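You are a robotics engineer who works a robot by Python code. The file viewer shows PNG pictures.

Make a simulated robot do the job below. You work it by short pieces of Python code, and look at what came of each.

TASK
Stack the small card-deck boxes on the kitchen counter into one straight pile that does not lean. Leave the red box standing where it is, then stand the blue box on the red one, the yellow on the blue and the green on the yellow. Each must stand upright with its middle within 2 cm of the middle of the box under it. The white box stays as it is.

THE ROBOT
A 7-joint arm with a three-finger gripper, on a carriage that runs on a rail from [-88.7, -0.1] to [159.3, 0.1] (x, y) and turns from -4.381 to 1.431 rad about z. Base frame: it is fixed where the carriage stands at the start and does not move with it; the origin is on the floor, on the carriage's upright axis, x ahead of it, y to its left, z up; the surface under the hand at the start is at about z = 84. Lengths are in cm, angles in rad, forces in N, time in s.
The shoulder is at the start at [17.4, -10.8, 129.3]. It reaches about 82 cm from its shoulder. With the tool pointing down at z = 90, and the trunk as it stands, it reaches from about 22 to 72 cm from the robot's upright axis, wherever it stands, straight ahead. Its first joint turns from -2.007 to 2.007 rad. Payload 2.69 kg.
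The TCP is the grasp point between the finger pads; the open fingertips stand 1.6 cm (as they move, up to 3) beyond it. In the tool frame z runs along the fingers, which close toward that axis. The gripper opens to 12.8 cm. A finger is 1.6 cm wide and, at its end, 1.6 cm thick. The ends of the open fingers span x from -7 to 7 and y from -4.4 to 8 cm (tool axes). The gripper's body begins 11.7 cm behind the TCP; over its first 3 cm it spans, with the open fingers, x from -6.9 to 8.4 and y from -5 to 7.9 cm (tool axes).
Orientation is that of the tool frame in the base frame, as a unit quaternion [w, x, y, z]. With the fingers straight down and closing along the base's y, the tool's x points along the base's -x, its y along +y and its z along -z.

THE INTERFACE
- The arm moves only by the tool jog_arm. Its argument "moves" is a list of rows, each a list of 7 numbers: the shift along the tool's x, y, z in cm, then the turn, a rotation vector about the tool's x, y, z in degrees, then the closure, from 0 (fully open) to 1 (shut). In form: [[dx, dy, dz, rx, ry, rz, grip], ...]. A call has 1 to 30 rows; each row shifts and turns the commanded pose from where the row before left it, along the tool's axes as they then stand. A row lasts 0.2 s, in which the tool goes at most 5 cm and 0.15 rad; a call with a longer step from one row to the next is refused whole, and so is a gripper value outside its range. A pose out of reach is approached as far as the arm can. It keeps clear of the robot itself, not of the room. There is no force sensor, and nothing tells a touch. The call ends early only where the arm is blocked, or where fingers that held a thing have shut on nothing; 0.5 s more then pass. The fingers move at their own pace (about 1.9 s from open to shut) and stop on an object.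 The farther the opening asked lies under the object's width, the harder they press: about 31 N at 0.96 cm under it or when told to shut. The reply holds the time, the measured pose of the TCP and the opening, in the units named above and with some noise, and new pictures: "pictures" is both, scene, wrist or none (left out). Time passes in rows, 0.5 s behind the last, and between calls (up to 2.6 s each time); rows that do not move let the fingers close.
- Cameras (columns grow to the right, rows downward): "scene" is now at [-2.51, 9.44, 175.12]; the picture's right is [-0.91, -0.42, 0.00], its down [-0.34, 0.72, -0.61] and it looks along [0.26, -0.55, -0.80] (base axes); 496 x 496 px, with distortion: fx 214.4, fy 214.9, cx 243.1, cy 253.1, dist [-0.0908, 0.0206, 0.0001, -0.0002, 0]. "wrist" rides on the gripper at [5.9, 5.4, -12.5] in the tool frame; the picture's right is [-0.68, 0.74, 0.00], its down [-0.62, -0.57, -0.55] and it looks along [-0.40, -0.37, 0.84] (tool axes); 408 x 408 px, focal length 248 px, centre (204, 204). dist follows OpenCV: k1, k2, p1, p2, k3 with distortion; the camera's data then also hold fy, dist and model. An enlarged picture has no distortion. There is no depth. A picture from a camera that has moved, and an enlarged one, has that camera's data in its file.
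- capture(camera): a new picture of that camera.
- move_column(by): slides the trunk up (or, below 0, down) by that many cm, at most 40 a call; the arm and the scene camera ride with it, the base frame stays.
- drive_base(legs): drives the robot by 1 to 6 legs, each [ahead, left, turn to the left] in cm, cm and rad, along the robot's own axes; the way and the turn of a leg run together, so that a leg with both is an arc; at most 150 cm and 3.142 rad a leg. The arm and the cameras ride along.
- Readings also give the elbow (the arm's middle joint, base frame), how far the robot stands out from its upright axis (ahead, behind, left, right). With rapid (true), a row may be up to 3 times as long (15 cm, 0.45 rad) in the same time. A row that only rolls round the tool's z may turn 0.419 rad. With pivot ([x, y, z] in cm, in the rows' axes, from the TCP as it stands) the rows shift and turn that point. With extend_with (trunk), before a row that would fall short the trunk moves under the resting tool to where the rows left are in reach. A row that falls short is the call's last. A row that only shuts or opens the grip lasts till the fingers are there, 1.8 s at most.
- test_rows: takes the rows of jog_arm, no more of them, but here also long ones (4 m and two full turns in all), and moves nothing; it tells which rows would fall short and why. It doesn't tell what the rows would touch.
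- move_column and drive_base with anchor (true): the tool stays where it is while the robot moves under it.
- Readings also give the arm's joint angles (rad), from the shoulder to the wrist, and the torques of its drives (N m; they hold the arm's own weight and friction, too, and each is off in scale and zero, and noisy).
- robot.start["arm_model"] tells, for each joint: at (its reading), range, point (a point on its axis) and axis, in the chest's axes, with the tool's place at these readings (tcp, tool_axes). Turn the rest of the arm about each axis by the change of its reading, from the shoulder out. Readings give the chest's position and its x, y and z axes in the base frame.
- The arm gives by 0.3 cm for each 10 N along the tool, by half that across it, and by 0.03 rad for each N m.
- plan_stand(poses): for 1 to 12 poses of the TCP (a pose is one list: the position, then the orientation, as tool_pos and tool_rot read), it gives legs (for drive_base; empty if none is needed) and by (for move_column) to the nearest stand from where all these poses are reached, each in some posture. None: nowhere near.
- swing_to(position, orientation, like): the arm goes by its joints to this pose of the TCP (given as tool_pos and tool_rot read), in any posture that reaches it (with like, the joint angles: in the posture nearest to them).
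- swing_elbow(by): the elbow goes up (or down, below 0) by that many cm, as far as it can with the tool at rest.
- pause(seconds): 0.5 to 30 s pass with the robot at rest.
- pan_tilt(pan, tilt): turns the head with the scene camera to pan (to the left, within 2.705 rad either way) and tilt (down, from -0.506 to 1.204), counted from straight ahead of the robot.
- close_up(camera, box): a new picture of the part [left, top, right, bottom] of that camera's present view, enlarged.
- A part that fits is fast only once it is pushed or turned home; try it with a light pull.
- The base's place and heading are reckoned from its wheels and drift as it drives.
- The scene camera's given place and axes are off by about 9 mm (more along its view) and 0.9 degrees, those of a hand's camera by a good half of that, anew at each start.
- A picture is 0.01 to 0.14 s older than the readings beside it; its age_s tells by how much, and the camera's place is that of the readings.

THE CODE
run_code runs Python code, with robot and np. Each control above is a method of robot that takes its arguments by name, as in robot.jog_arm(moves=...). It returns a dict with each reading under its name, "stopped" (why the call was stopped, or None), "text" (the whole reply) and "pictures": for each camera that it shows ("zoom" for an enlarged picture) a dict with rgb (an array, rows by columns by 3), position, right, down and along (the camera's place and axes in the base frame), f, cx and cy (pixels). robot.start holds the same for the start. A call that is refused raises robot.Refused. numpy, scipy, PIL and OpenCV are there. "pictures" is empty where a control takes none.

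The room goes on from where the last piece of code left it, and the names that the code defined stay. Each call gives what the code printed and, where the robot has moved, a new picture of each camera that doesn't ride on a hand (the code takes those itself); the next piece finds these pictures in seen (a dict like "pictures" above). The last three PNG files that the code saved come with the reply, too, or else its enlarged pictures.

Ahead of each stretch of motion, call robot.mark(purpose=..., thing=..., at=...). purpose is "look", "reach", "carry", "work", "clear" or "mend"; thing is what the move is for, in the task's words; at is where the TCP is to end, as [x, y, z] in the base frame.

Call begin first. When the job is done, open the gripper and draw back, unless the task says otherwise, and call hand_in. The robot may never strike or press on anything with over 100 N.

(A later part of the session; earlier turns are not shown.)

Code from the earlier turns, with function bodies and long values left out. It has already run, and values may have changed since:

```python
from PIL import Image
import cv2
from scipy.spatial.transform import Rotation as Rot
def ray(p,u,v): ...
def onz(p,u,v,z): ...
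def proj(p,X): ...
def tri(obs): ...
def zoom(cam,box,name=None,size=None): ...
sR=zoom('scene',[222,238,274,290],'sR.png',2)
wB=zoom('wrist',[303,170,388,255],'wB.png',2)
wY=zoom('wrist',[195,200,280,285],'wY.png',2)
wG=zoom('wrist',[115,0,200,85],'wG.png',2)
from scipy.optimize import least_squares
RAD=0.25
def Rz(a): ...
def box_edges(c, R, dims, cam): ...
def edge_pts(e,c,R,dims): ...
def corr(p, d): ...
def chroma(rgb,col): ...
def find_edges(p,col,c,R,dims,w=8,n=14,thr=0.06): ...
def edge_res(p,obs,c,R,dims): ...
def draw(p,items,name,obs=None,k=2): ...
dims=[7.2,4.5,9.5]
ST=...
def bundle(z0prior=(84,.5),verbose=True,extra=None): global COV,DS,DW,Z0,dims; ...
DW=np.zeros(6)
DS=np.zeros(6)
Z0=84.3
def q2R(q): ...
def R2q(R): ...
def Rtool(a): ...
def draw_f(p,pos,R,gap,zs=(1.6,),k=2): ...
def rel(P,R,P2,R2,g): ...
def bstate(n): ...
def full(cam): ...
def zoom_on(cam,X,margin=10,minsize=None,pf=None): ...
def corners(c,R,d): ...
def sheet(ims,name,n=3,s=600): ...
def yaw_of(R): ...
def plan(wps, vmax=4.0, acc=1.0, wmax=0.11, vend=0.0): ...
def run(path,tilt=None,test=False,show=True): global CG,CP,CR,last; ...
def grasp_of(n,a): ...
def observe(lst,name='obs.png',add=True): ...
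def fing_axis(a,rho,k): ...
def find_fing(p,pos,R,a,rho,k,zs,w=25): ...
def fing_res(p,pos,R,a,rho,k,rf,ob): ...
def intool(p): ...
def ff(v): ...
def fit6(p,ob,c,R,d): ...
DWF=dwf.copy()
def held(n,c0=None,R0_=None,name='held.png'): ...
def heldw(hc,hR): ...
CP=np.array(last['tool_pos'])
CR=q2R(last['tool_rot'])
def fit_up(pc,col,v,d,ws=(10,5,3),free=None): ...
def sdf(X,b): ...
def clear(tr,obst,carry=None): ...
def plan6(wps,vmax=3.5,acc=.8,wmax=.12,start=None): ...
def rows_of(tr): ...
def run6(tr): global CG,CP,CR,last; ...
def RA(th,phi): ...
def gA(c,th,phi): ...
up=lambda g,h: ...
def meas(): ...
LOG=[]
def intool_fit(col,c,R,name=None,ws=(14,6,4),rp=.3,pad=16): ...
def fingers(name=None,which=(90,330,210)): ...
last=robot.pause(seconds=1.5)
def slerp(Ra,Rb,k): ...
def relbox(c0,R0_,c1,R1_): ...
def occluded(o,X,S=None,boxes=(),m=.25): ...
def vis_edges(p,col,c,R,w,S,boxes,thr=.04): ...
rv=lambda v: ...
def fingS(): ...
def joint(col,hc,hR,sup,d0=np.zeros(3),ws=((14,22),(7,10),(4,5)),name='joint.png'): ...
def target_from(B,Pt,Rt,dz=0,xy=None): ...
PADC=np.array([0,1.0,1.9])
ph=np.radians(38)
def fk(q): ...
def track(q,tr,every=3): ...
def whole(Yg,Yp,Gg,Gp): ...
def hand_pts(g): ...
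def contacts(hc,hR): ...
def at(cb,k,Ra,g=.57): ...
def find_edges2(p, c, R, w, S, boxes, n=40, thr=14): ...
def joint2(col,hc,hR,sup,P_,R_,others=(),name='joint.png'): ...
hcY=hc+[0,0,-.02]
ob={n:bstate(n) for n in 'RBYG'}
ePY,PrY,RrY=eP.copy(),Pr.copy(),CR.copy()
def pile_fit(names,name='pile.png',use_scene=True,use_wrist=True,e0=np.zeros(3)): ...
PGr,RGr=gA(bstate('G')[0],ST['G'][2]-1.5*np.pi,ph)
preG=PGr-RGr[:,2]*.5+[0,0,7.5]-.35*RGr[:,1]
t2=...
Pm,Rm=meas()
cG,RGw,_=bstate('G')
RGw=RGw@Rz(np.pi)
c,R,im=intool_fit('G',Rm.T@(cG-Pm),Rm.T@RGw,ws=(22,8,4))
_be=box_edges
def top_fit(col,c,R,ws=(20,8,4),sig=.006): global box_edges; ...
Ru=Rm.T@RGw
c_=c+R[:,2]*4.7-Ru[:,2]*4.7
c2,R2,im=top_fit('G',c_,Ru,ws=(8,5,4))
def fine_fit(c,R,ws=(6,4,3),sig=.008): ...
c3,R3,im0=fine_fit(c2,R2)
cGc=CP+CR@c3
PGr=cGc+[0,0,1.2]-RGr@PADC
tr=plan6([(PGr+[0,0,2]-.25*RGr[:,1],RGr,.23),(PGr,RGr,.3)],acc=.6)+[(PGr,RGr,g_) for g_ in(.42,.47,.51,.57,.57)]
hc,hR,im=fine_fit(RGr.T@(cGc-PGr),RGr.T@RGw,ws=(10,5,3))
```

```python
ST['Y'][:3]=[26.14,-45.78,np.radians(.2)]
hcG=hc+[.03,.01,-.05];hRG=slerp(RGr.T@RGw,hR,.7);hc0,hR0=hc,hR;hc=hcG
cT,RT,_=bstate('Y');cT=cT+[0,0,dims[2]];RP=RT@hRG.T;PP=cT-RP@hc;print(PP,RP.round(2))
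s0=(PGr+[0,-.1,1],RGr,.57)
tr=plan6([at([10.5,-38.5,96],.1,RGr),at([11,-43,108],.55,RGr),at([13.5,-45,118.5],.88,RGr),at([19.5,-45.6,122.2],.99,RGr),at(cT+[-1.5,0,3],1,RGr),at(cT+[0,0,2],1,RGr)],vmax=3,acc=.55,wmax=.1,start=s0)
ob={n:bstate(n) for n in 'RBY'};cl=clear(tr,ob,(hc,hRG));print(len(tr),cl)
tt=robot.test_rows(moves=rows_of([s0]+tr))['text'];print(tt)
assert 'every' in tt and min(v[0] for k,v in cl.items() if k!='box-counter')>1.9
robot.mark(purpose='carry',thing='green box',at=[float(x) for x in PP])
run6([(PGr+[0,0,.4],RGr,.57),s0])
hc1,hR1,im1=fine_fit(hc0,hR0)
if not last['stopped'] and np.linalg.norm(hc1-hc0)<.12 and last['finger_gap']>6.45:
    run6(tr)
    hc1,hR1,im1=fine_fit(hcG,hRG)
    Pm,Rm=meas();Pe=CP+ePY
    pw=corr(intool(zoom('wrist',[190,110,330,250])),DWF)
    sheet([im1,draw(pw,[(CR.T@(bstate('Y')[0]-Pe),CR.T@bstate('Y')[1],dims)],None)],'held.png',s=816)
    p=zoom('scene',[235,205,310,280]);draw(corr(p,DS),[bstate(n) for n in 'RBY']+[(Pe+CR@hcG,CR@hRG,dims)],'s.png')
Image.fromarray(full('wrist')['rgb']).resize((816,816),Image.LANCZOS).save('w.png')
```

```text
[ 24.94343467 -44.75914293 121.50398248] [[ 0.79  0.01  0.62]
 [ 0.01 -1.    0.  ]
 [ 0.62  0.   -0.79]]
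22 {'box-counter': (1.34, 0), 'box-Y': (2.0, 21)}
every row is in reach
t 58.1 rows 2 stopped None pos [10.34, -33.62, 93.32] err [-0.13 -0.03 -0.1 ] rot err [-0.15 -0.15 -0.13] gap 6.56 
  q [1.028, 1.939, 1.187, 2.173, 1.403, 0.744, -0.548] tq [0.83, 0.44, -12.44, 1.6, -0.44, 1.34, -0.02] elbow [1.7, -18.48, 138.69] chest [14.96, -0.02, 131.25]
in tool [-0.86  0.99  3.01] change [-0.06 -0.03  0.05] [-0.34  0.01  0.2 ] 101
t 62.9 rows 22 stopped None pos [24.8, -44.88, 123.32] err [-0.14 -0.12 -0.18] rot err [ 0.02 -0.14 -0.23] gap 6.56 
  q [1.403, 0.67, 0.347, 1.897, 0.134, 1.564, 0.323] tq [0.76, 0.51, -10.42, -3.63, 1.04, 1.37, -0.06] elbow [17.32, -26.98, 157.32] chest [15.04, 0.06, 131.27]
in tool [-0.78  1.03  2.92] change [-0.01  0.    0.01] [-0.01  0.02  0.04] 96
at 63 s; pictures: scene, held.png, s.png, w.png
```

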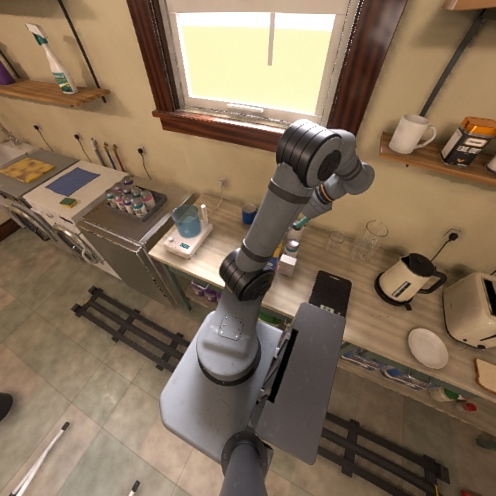

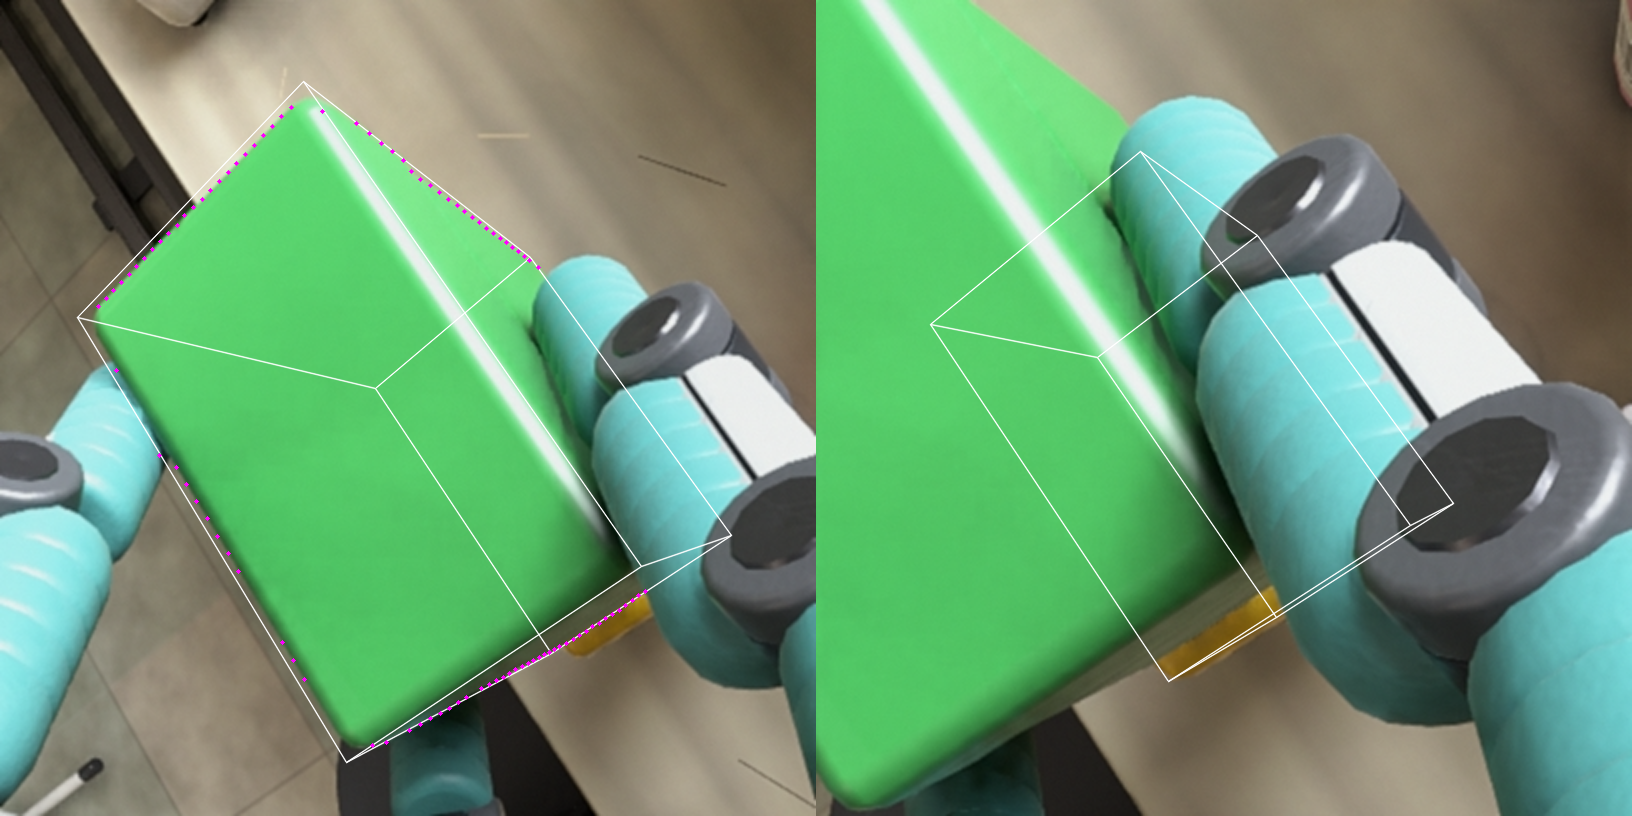

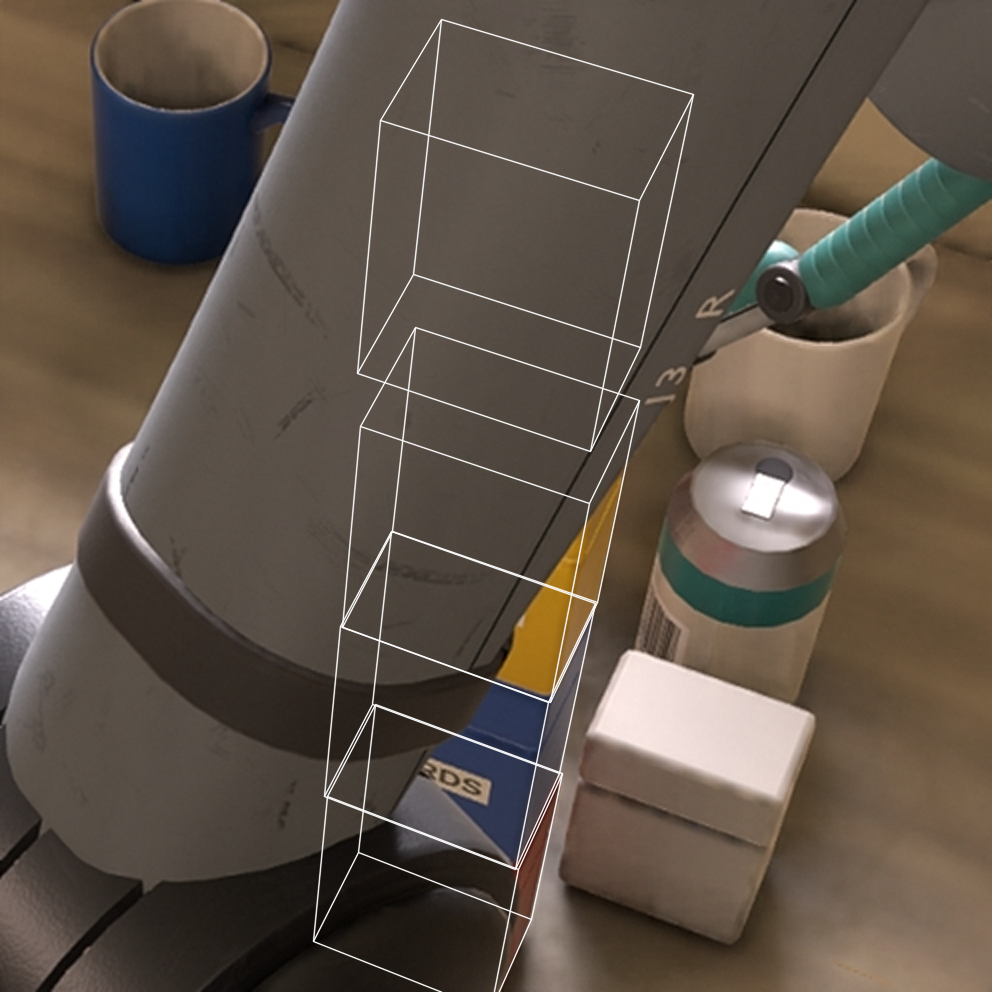

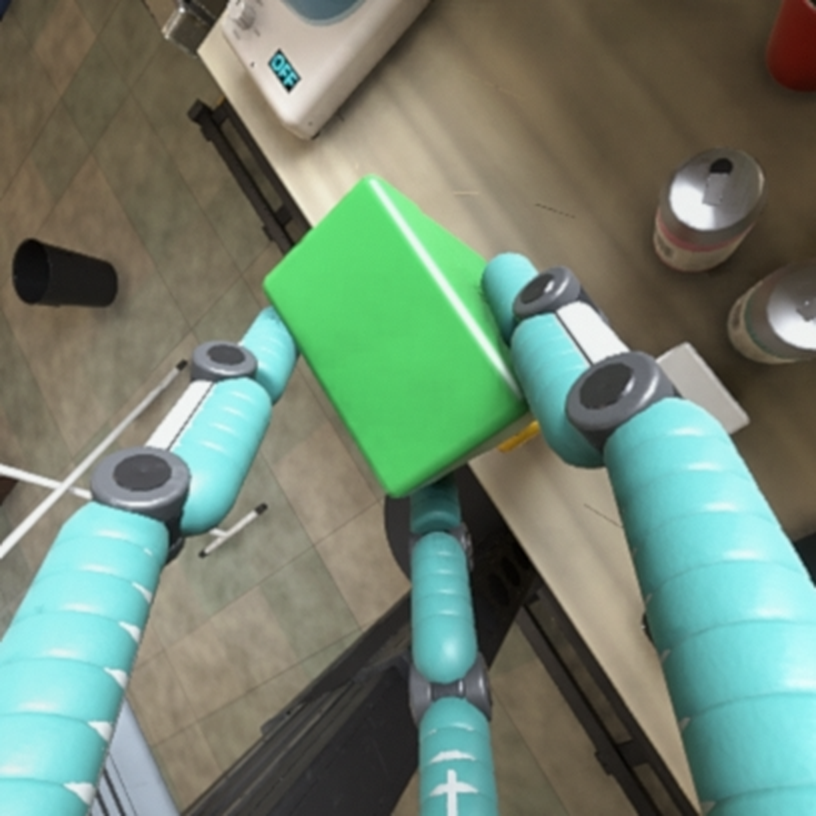

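```python
zA=zoom('wrist',[220,65,295,140],'zA.png',2);zB=zoom('wrist',[265,220,335,290],'zB.png',2);zC=zoom('wrist',[125,35,195,105],'zC.png',2)
zW=zoom('wrist',[315,160,385,230]);zY=zoom('wrist',[225,185,295,255])
```

```text
at 63 s; pictures: zA.png, zB.png, zC.png
```

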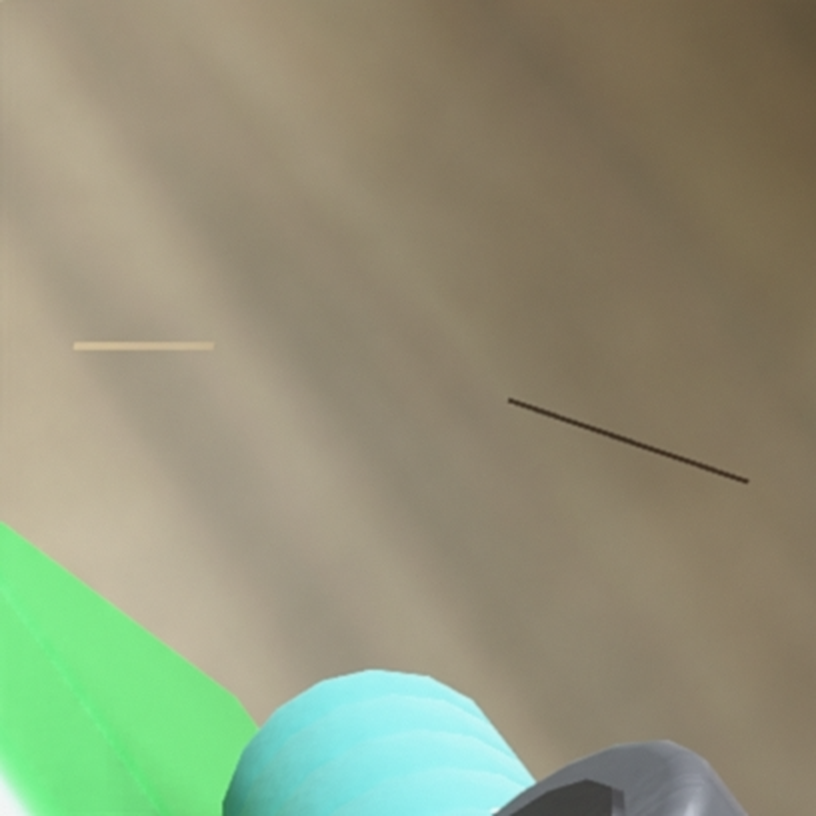

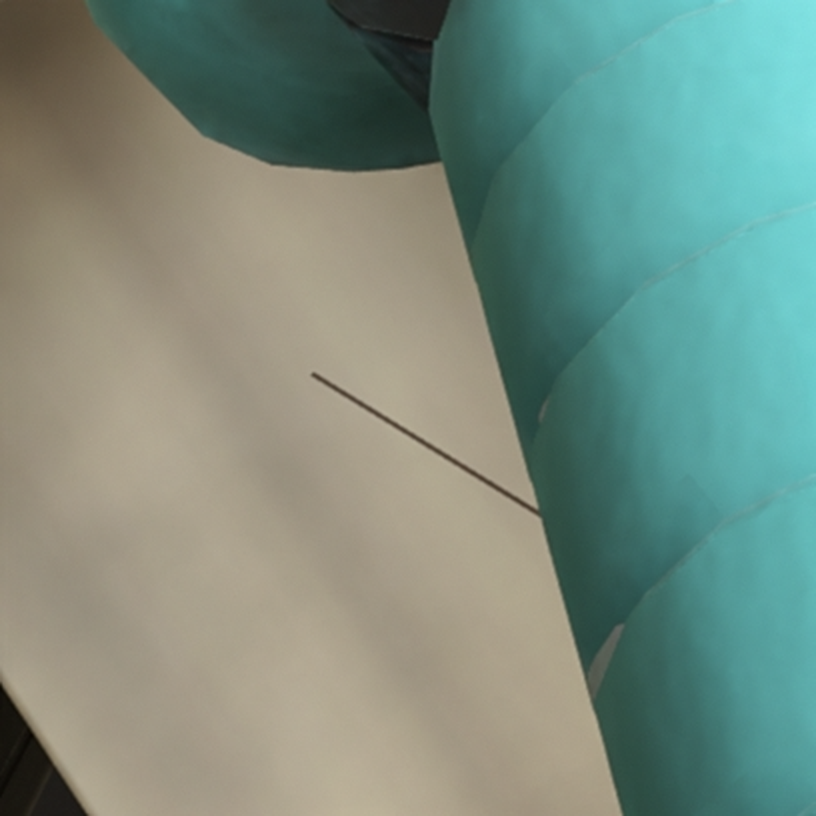

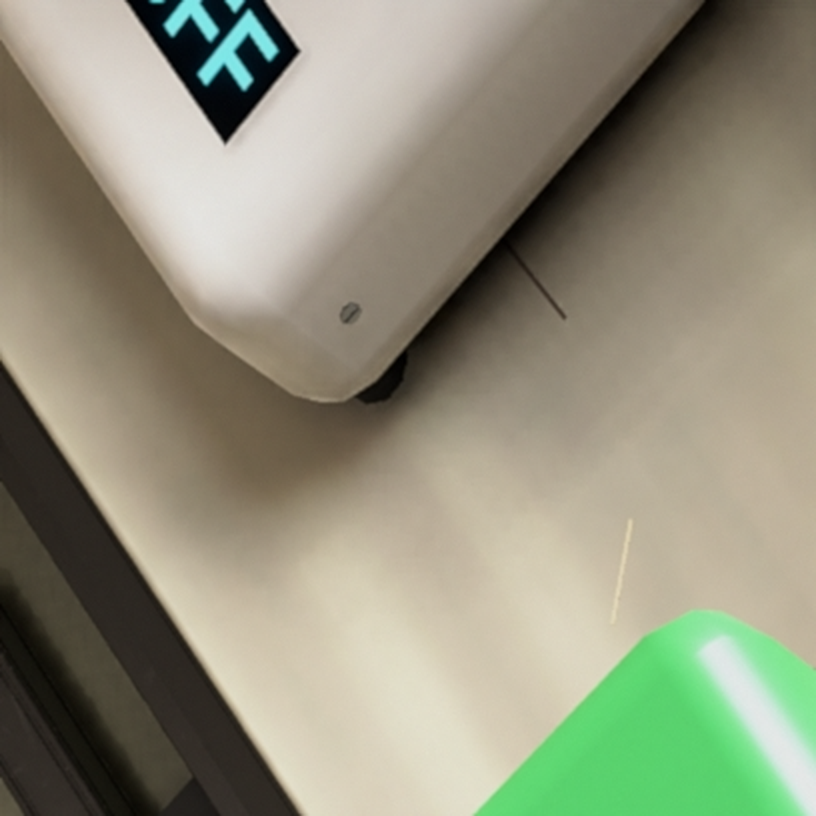

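```python
LM=[((wY,114,18),(zA,748,482)),((wY,323,77),(zA,509,400)),((wY,591,121),(zA,213,346)),((wY,723,124),(zA,75,346)),((wG,581,338),(zB,312,374)),((wB,247,693),(zC,566,319))]
LX=[onz(corr(a[0],DW),a[1]/2,a[2]/2,Z0+.01) for a,b in LM]
Pm,Rm=meas();pY=corr(intool(zY),DWF);cs,Rs,_=bstate('Y');v=np.r_[CP+ePY-Pm,0,0,0]
for w in (8,5,4):
    P,R=Pm+v[:3],rv(v[3:])@Rm
    oy=find_edges2(pY,R.T@(cs-P),R.T@Rs,w,fingS()[:54],[(hcG,hRG,dims-.3)],n=120)
    def f(v):
        P,R=Pm+v[:3],rv(v[3:])@Rm;r=[]
        for X,(a,b) in zip(LX,LM):
            o,d=ray(corr(intool(b[0]),DWF),b[1]/2,b[2]/2);r.append(np.cross(R.T@(X-P)-o,d)/.06)
        e=edge_res(pY,oy,R.T@(cs-P),R.T@Rs,dims)/.04
        return np.concatenate(r+[np.sign(e)*np.sqrt(np.log1p(e**2))*.4,v[:3]/[.5,.5,.25],v[3:]/.01])
    s=least_squares(f,v,x_scale='jac');v=s.x
sd=np.sqrt(np.diag(np.linalg.inv(s.jac.T@s.jac)));print(v[:3].round(2),np.degrees(v[3:]).round(2),sd[:3].round(2),(np.linalg.norm(s.fun[:18].reshape(6,3),axis=1)*.06).round(3))
Pt,Rt=Pm+v[:3],rv(v[3:])@Rm
B=[None,None,(Pt+Rt@hcG,Rt@hRG),(cs,Rs)];relbox(*B[3],*B[2])
print('kinematic gap',CP[2]-PGr[2]-3*dims[2],' from yellow seat',(CP+CR@hcG)[2]-(PrY+RrY@hcY)[2]-dims[2])
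draw(pY,[(Rt.T@(cs-Pt),Rt.T@Rs,dims)],'held.png',oy);
```

```text
[ 0.52 -0.25  0.16] [ 0.15 -0.05 -0.17] [0.03 0.09 0.1 ] [0.038 0.033 0.02  0.017 0.021 0.05 ]
rel pos [ 0.38 -0.38 11.7 ] rel rot [ 0.17 -0.18 -0.4 ] bottom centre over top [ 0.4  -0.36  1.97]
kinematic gap 1.9182221942116868  from yellow seat 1.9208337825571373
at 63 s; pictures: held.png
```

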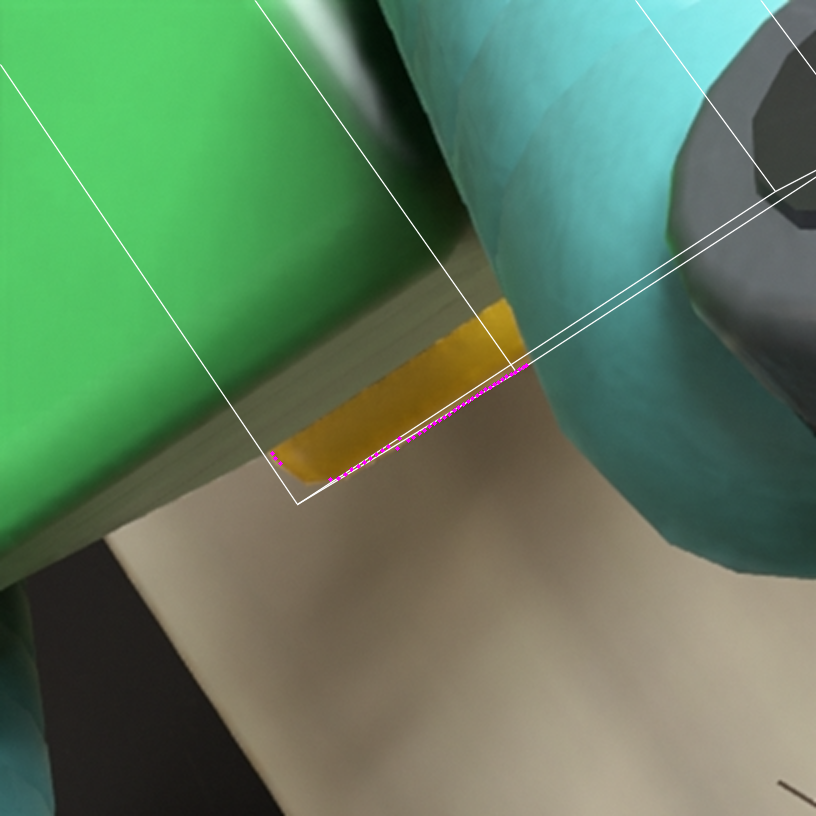

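```python
PP,RP=target_from(B,Pt,Rt,0.0,xy=[26.16,-45.79]);print(PP)
eP,eR=Pt-CP,Rt@CR.T
robot.mark(purpose='carry',thing='green box',at=[float(x) for x in PP])
run6(plan6([(PP+[0,0,.8],RP,.57),(PP,RP,.57)],acc=.22))
hc1,hR1,im1=fine_fit(hcG,hRG)
Pe,Re=CP+eP,eR@CR
pw=corr(intool(zoom('wrist',[190,110,330,250])),DWF)
sheet([im1,draw(pw,[(Re.T@(cs-Pe),Re.T@Rs,dims)],None)],'held.png',s=816)
ims=[]
for X in (LX[1],LX[4],LX[5]):
    Xt=Re.T@(X-Pe);p=corr(intool(zoom_on('wrist',Xt[None],pf=intool(full('wrist')))),DWF);ims.append(draw(p,[],None,[(0,proj(p,Xt)[0])]))
sheet(ims,'lm.png')
p=zoom('scene',[235,205,310,280]);draw(corr(p,DS),[bstate(n) for n in 'RBY']+[(Pe+Re@hcG,Re@hRG,dims)],'s.png');
```

```text
[ 24.58348927 -44.39550914 121.53016177]
t 64.4 rows 7 stopped None pos [24.47, -44.53, 121.73] err [-0.11 -0.13  0.2 ] rot err [ 0.3  -0.32 -0.23] gap 6.56 
  q [1.398, 0.688, 0.38, 1.923, 0.155, 1.511, 0.295] tq [0.62, 0.88, -8.2, -1.87, -0.08, -0.09, -0.1] elbow [16.87, -27.55, 156.46] chest [14.93, 0.07, 131.4]
in tool [-0.78  1.03  2.92] change [-0.01 -0.    0.01] [0.01 0.14 0.06] 98
at 64 s; pictures: scene, held.png, lm.png, s.png
```

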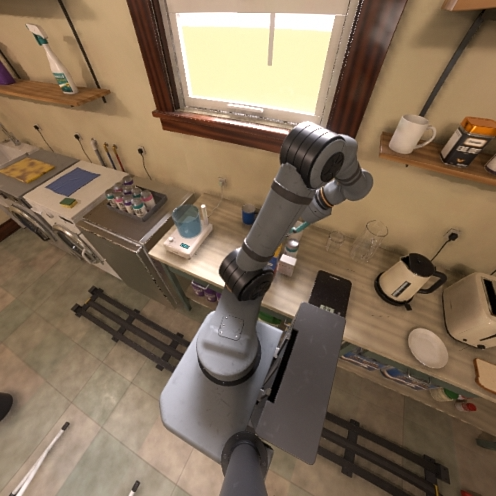

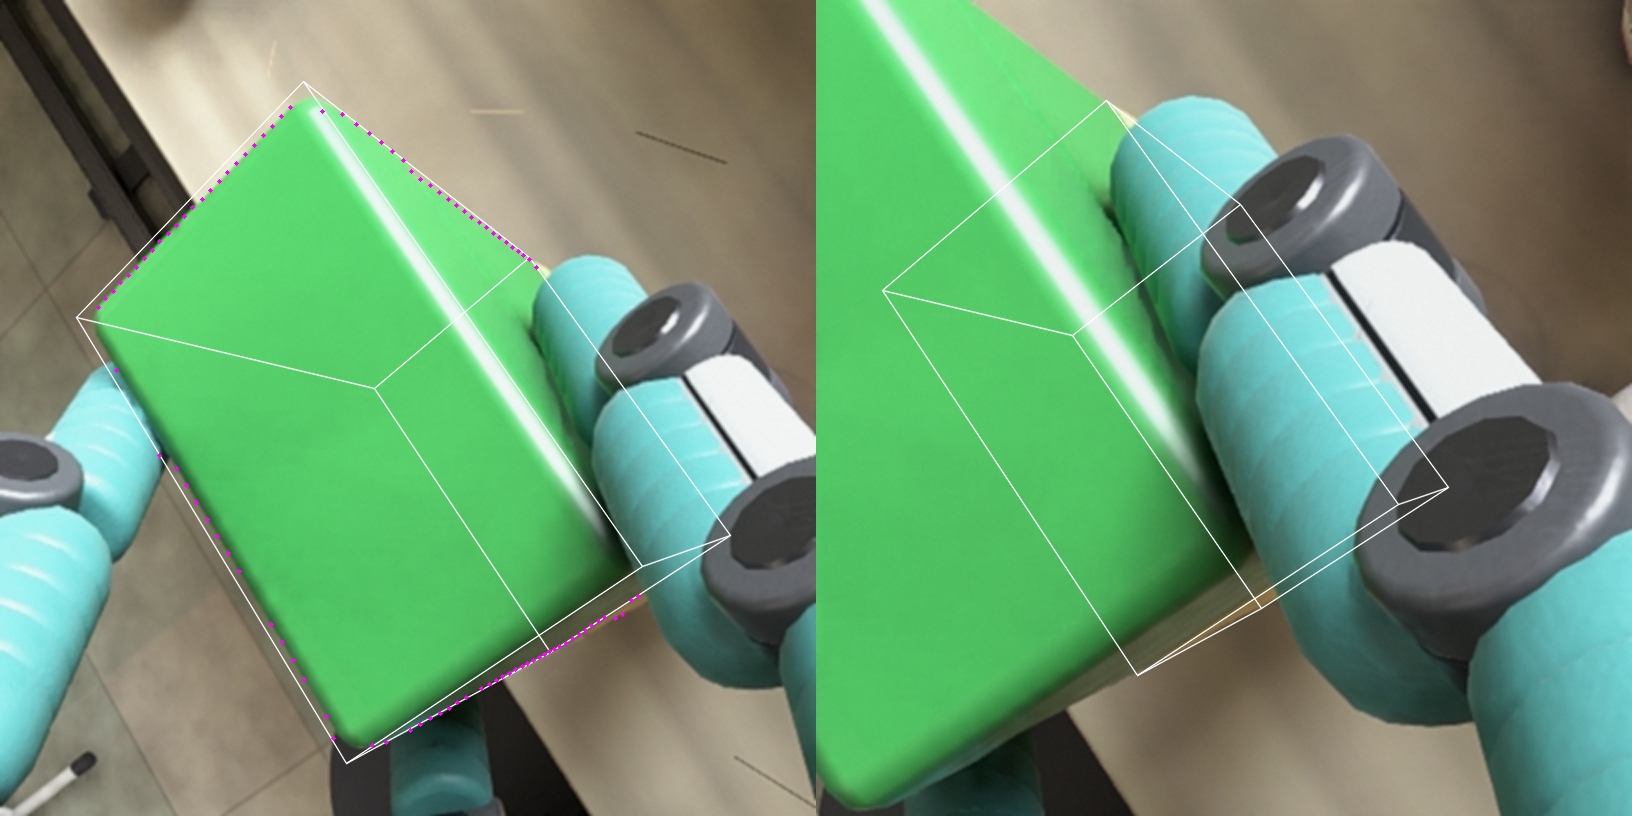

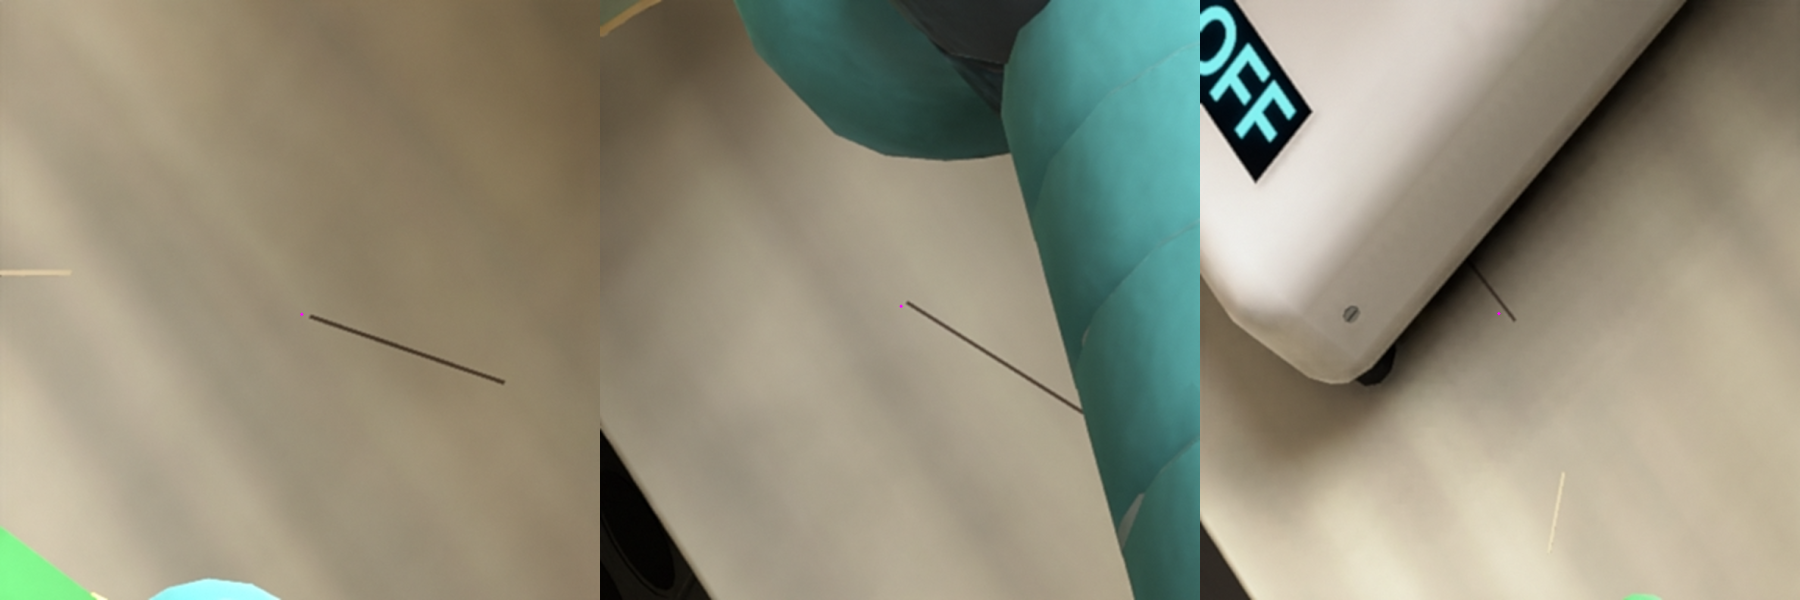

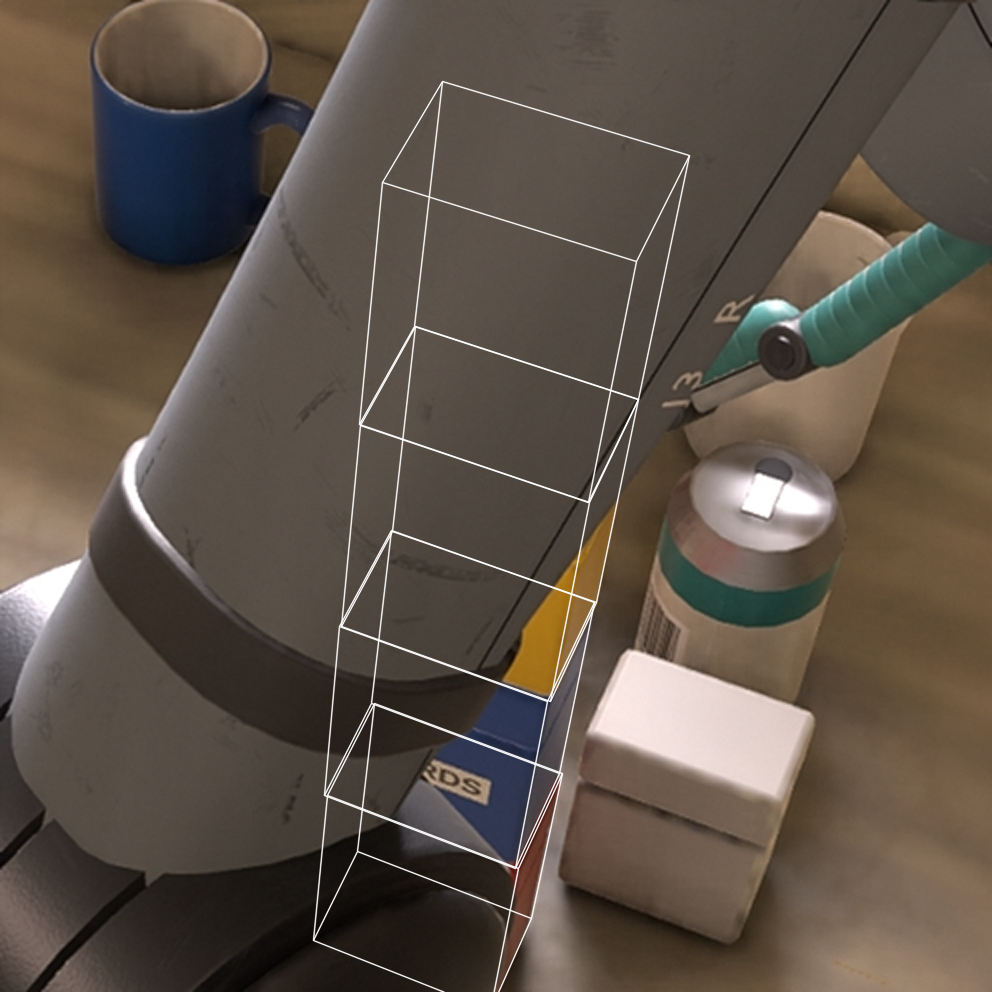

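```python
ST['G']=[26.16,-45.79,np.radians(.2),3]
Pr=CP+[0,0,.15]
rel_=[(Pr,CR,g_) for g_ in(.57,.57,.5,.45,.26)]
back=Pr-.4*CR[:,1]+[-13,0,6]
t1=plan6([(Pr-.4*CR[:,1]-2*CR[:,2]+[-.5,0,0],CR,.17),(back,CR,0.)],start=rel_[-1],acc=.7)
ob={n:bstate(n) for n in 'RBYG'}
print(clear([(p+eP,R,g_) for p,R,g_ in t1],ob),back)
track(last['joint angles'],t1,3)
robot.mark(purpose='clear',thing='green box',at=[float(x) for x in back])
run6(rel_+t1)
W=pile_fit('RBYG',use_scene=False,e0=np.array([.5,-.25,.1]))
Image.fromarray(full('wrist')['rgb']).resize((816,816),Image.LANCZOS).save('w.png')
p=zoom('scene',[225,195,320,290],'s.png',2)
```

```text
{'Y': (3.19, 0), 'G': (0.97, 0)} [ 11.57756675 -43.99555732 127.67830173]
0 [1.4  0.69 0.37 1.93 0.15 1.52 0.29] step 0.01 err 0.0 elbow [ 17. -27. 157.] wrist [  7. -44. 144.]
3 [1.52 0.64 0.34 1.82 0.02 1.7  0.24] step 0.08 err 0.0 elbow [ 15. -26. 157.] wrist [  3. -44. 147.]
6 [ 1.7   0.56  0.39  1.62 -0.13  1.93  0.14] step 0.05 err 0.0 elbow [ 10. -27. 156.] wrist [ -4. -44. 150.]
8 [ 1.73  0.54  0.41  1.58 -0.16  1.97  0.11] step 0.01 err 0.0 elbow [  9. -27. 156.] wrist [ -6. -44. 150.]
t 68.0 rows 14 stopped None pos [11.37, -44.22, 127.56] err [-0.21 -0.22 -0.12] rot err [ 0.01  0.04 -0.09] gap 12.57 
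  q [1.726, 0.548, 0.422, 1.573, -0.159, 1.967, 0.112] tq [0.69, 0.32, -11.41, -3.45, 0.73, 1.28, -0.09] elbow [8.88, -26.88, 156.02] chest [15.06, -0.01, 131.24]
tool err [ 0.4  -0.26 -0.04] [ 0.2  -0.13 -0.26]
R [ 26.07 -45.74  89.58] 1.3
B [ 26.16 -45.73  99.3 ] 0.1
Y [ 26.1  -45.78 109.02] 0.4
G [ 26.11 -45.79 118.74] 0.4
at 68 s; pictures: scene, pile.png, w.png, s.png
```

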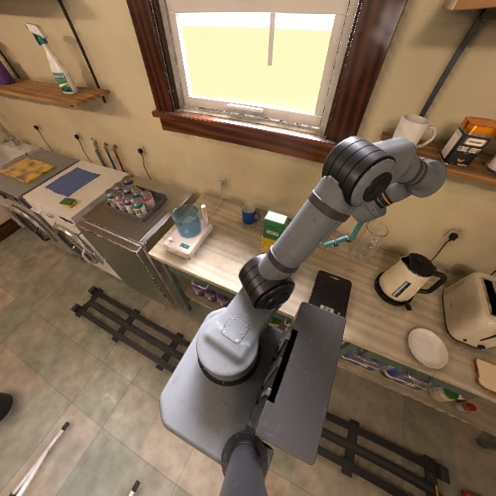

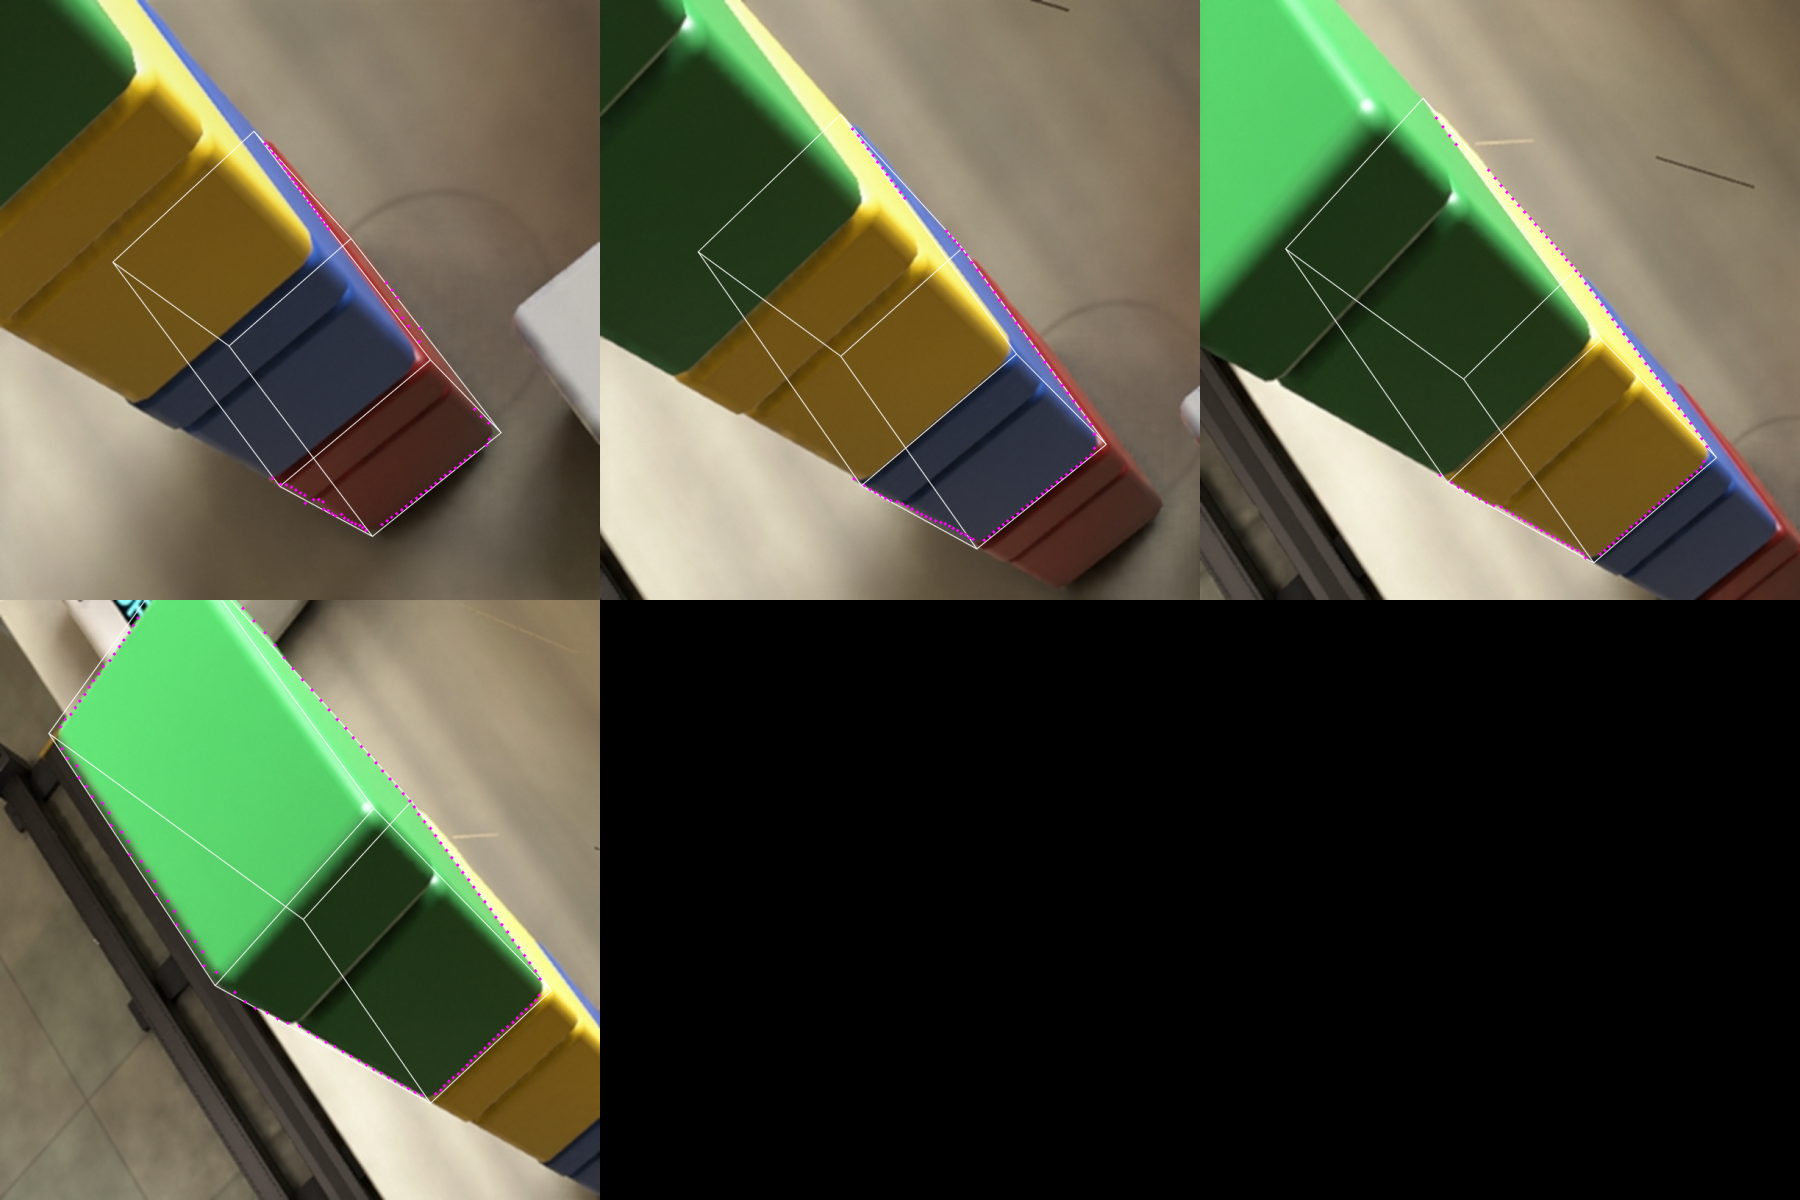

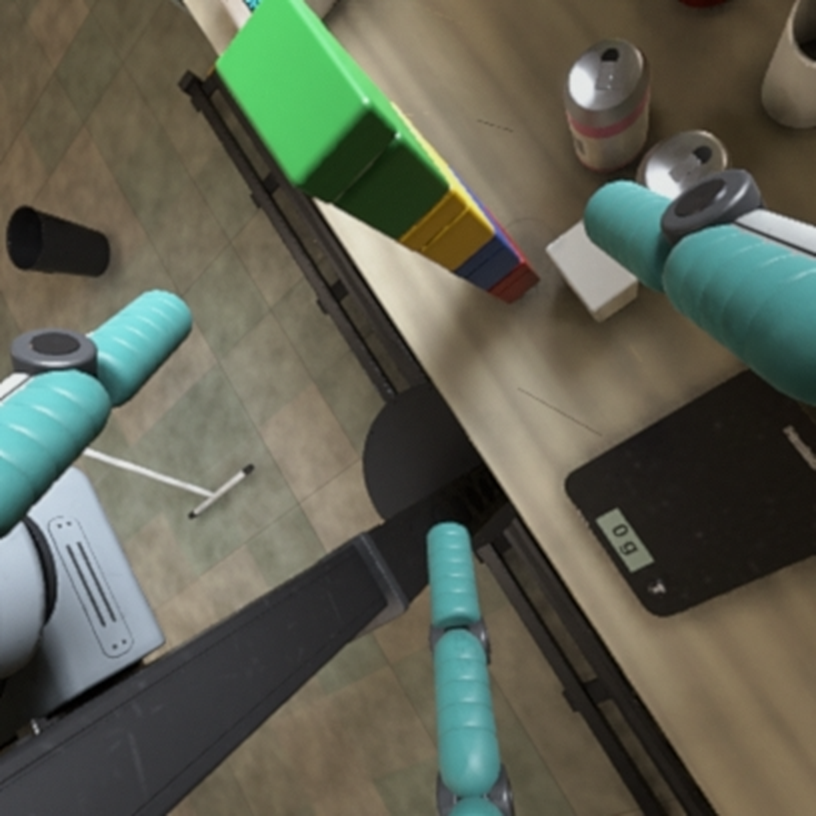

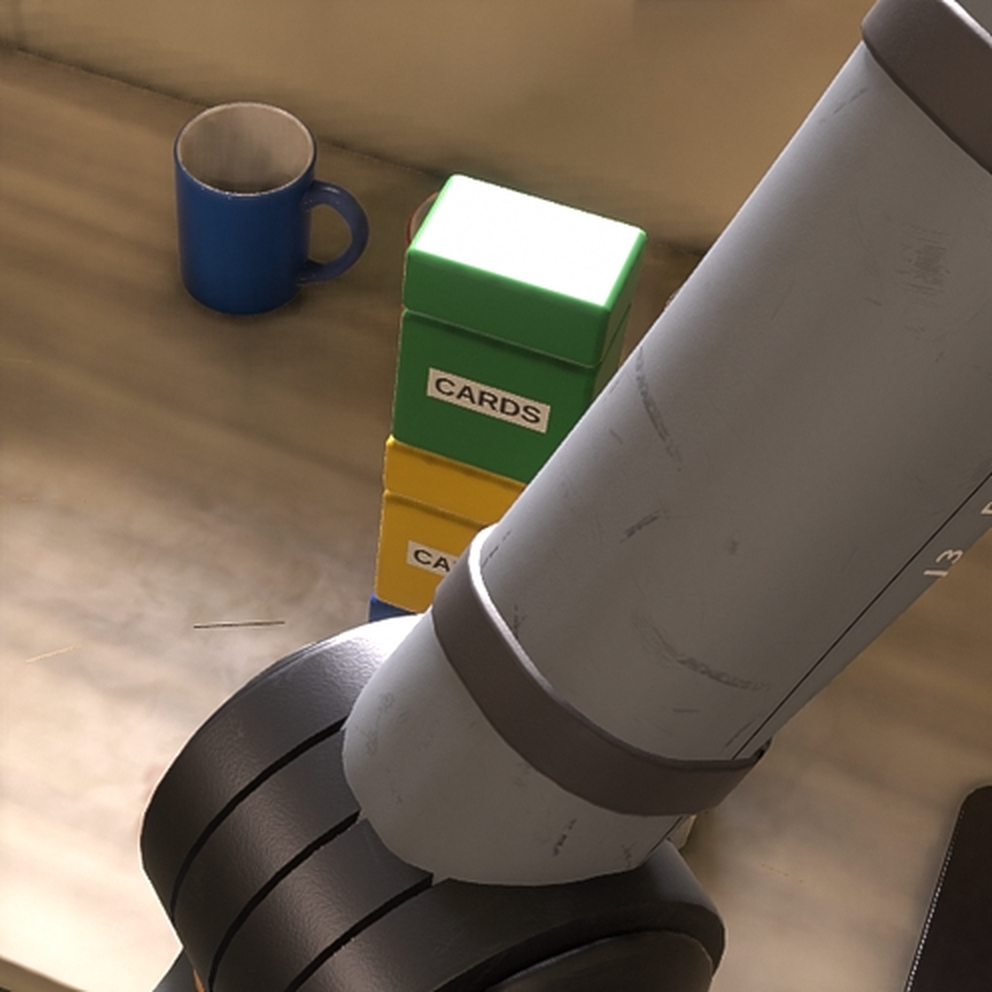

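```python
W2=pile_fit('RBYG',use_scene=False,e0=np.array([.5,-.25,.1]))
print('offsets',[float(np.linalg.norm((W2[i+1][0]-W2[i][0])[:2]).round(2)) for i in range(3)])
Pm,Rm=meas();S=hand_pts(0);X=Pm+eP+S[:,:3]@Rm.T;print('hand clearance',(sdf(X,bstate('G'))-S[:,3]).min().round(1))
Pw=np.array([onz(corr(sR,DS),u_/2,v_/2,Z0+9.65) for u_,v_ in [(803,325),(540,228),(611,112),(866,202)]]);cW=np.r_[Pw.mean(0)[:2],Z0+4.86];aW=np.arctan2(*(Pw[1]-Pw[0]+Pw[2]-Pw[3])[[1,0]])
P,R=Pm+[.4,-.26,-.04],rv(np.radians([.2,-.13,-.26]))@Rm
draw(corr(intool(zoom('wrist',[230,80,340,190])),DWF),[(R.T@(cW-P),R.T@Rz(aW),dims)],'white.png');
```

```text
tool err [ 0.47 -0.2  -0.02] [ 0.04  0.01 -0.26]
R [ 26.03 -45.76  89.58] 1.3
B [ 26.14 -45.76  99.3 ] 0.1
Y [ 26.11 -45.78 109.02] 0.4
G [ 26.14 -45.76 118.74] 0.4
offsets [0.12, 0.04, 0.04]
hand clearance 8.3
at 68 s; pictures: pile.png, white.png
```

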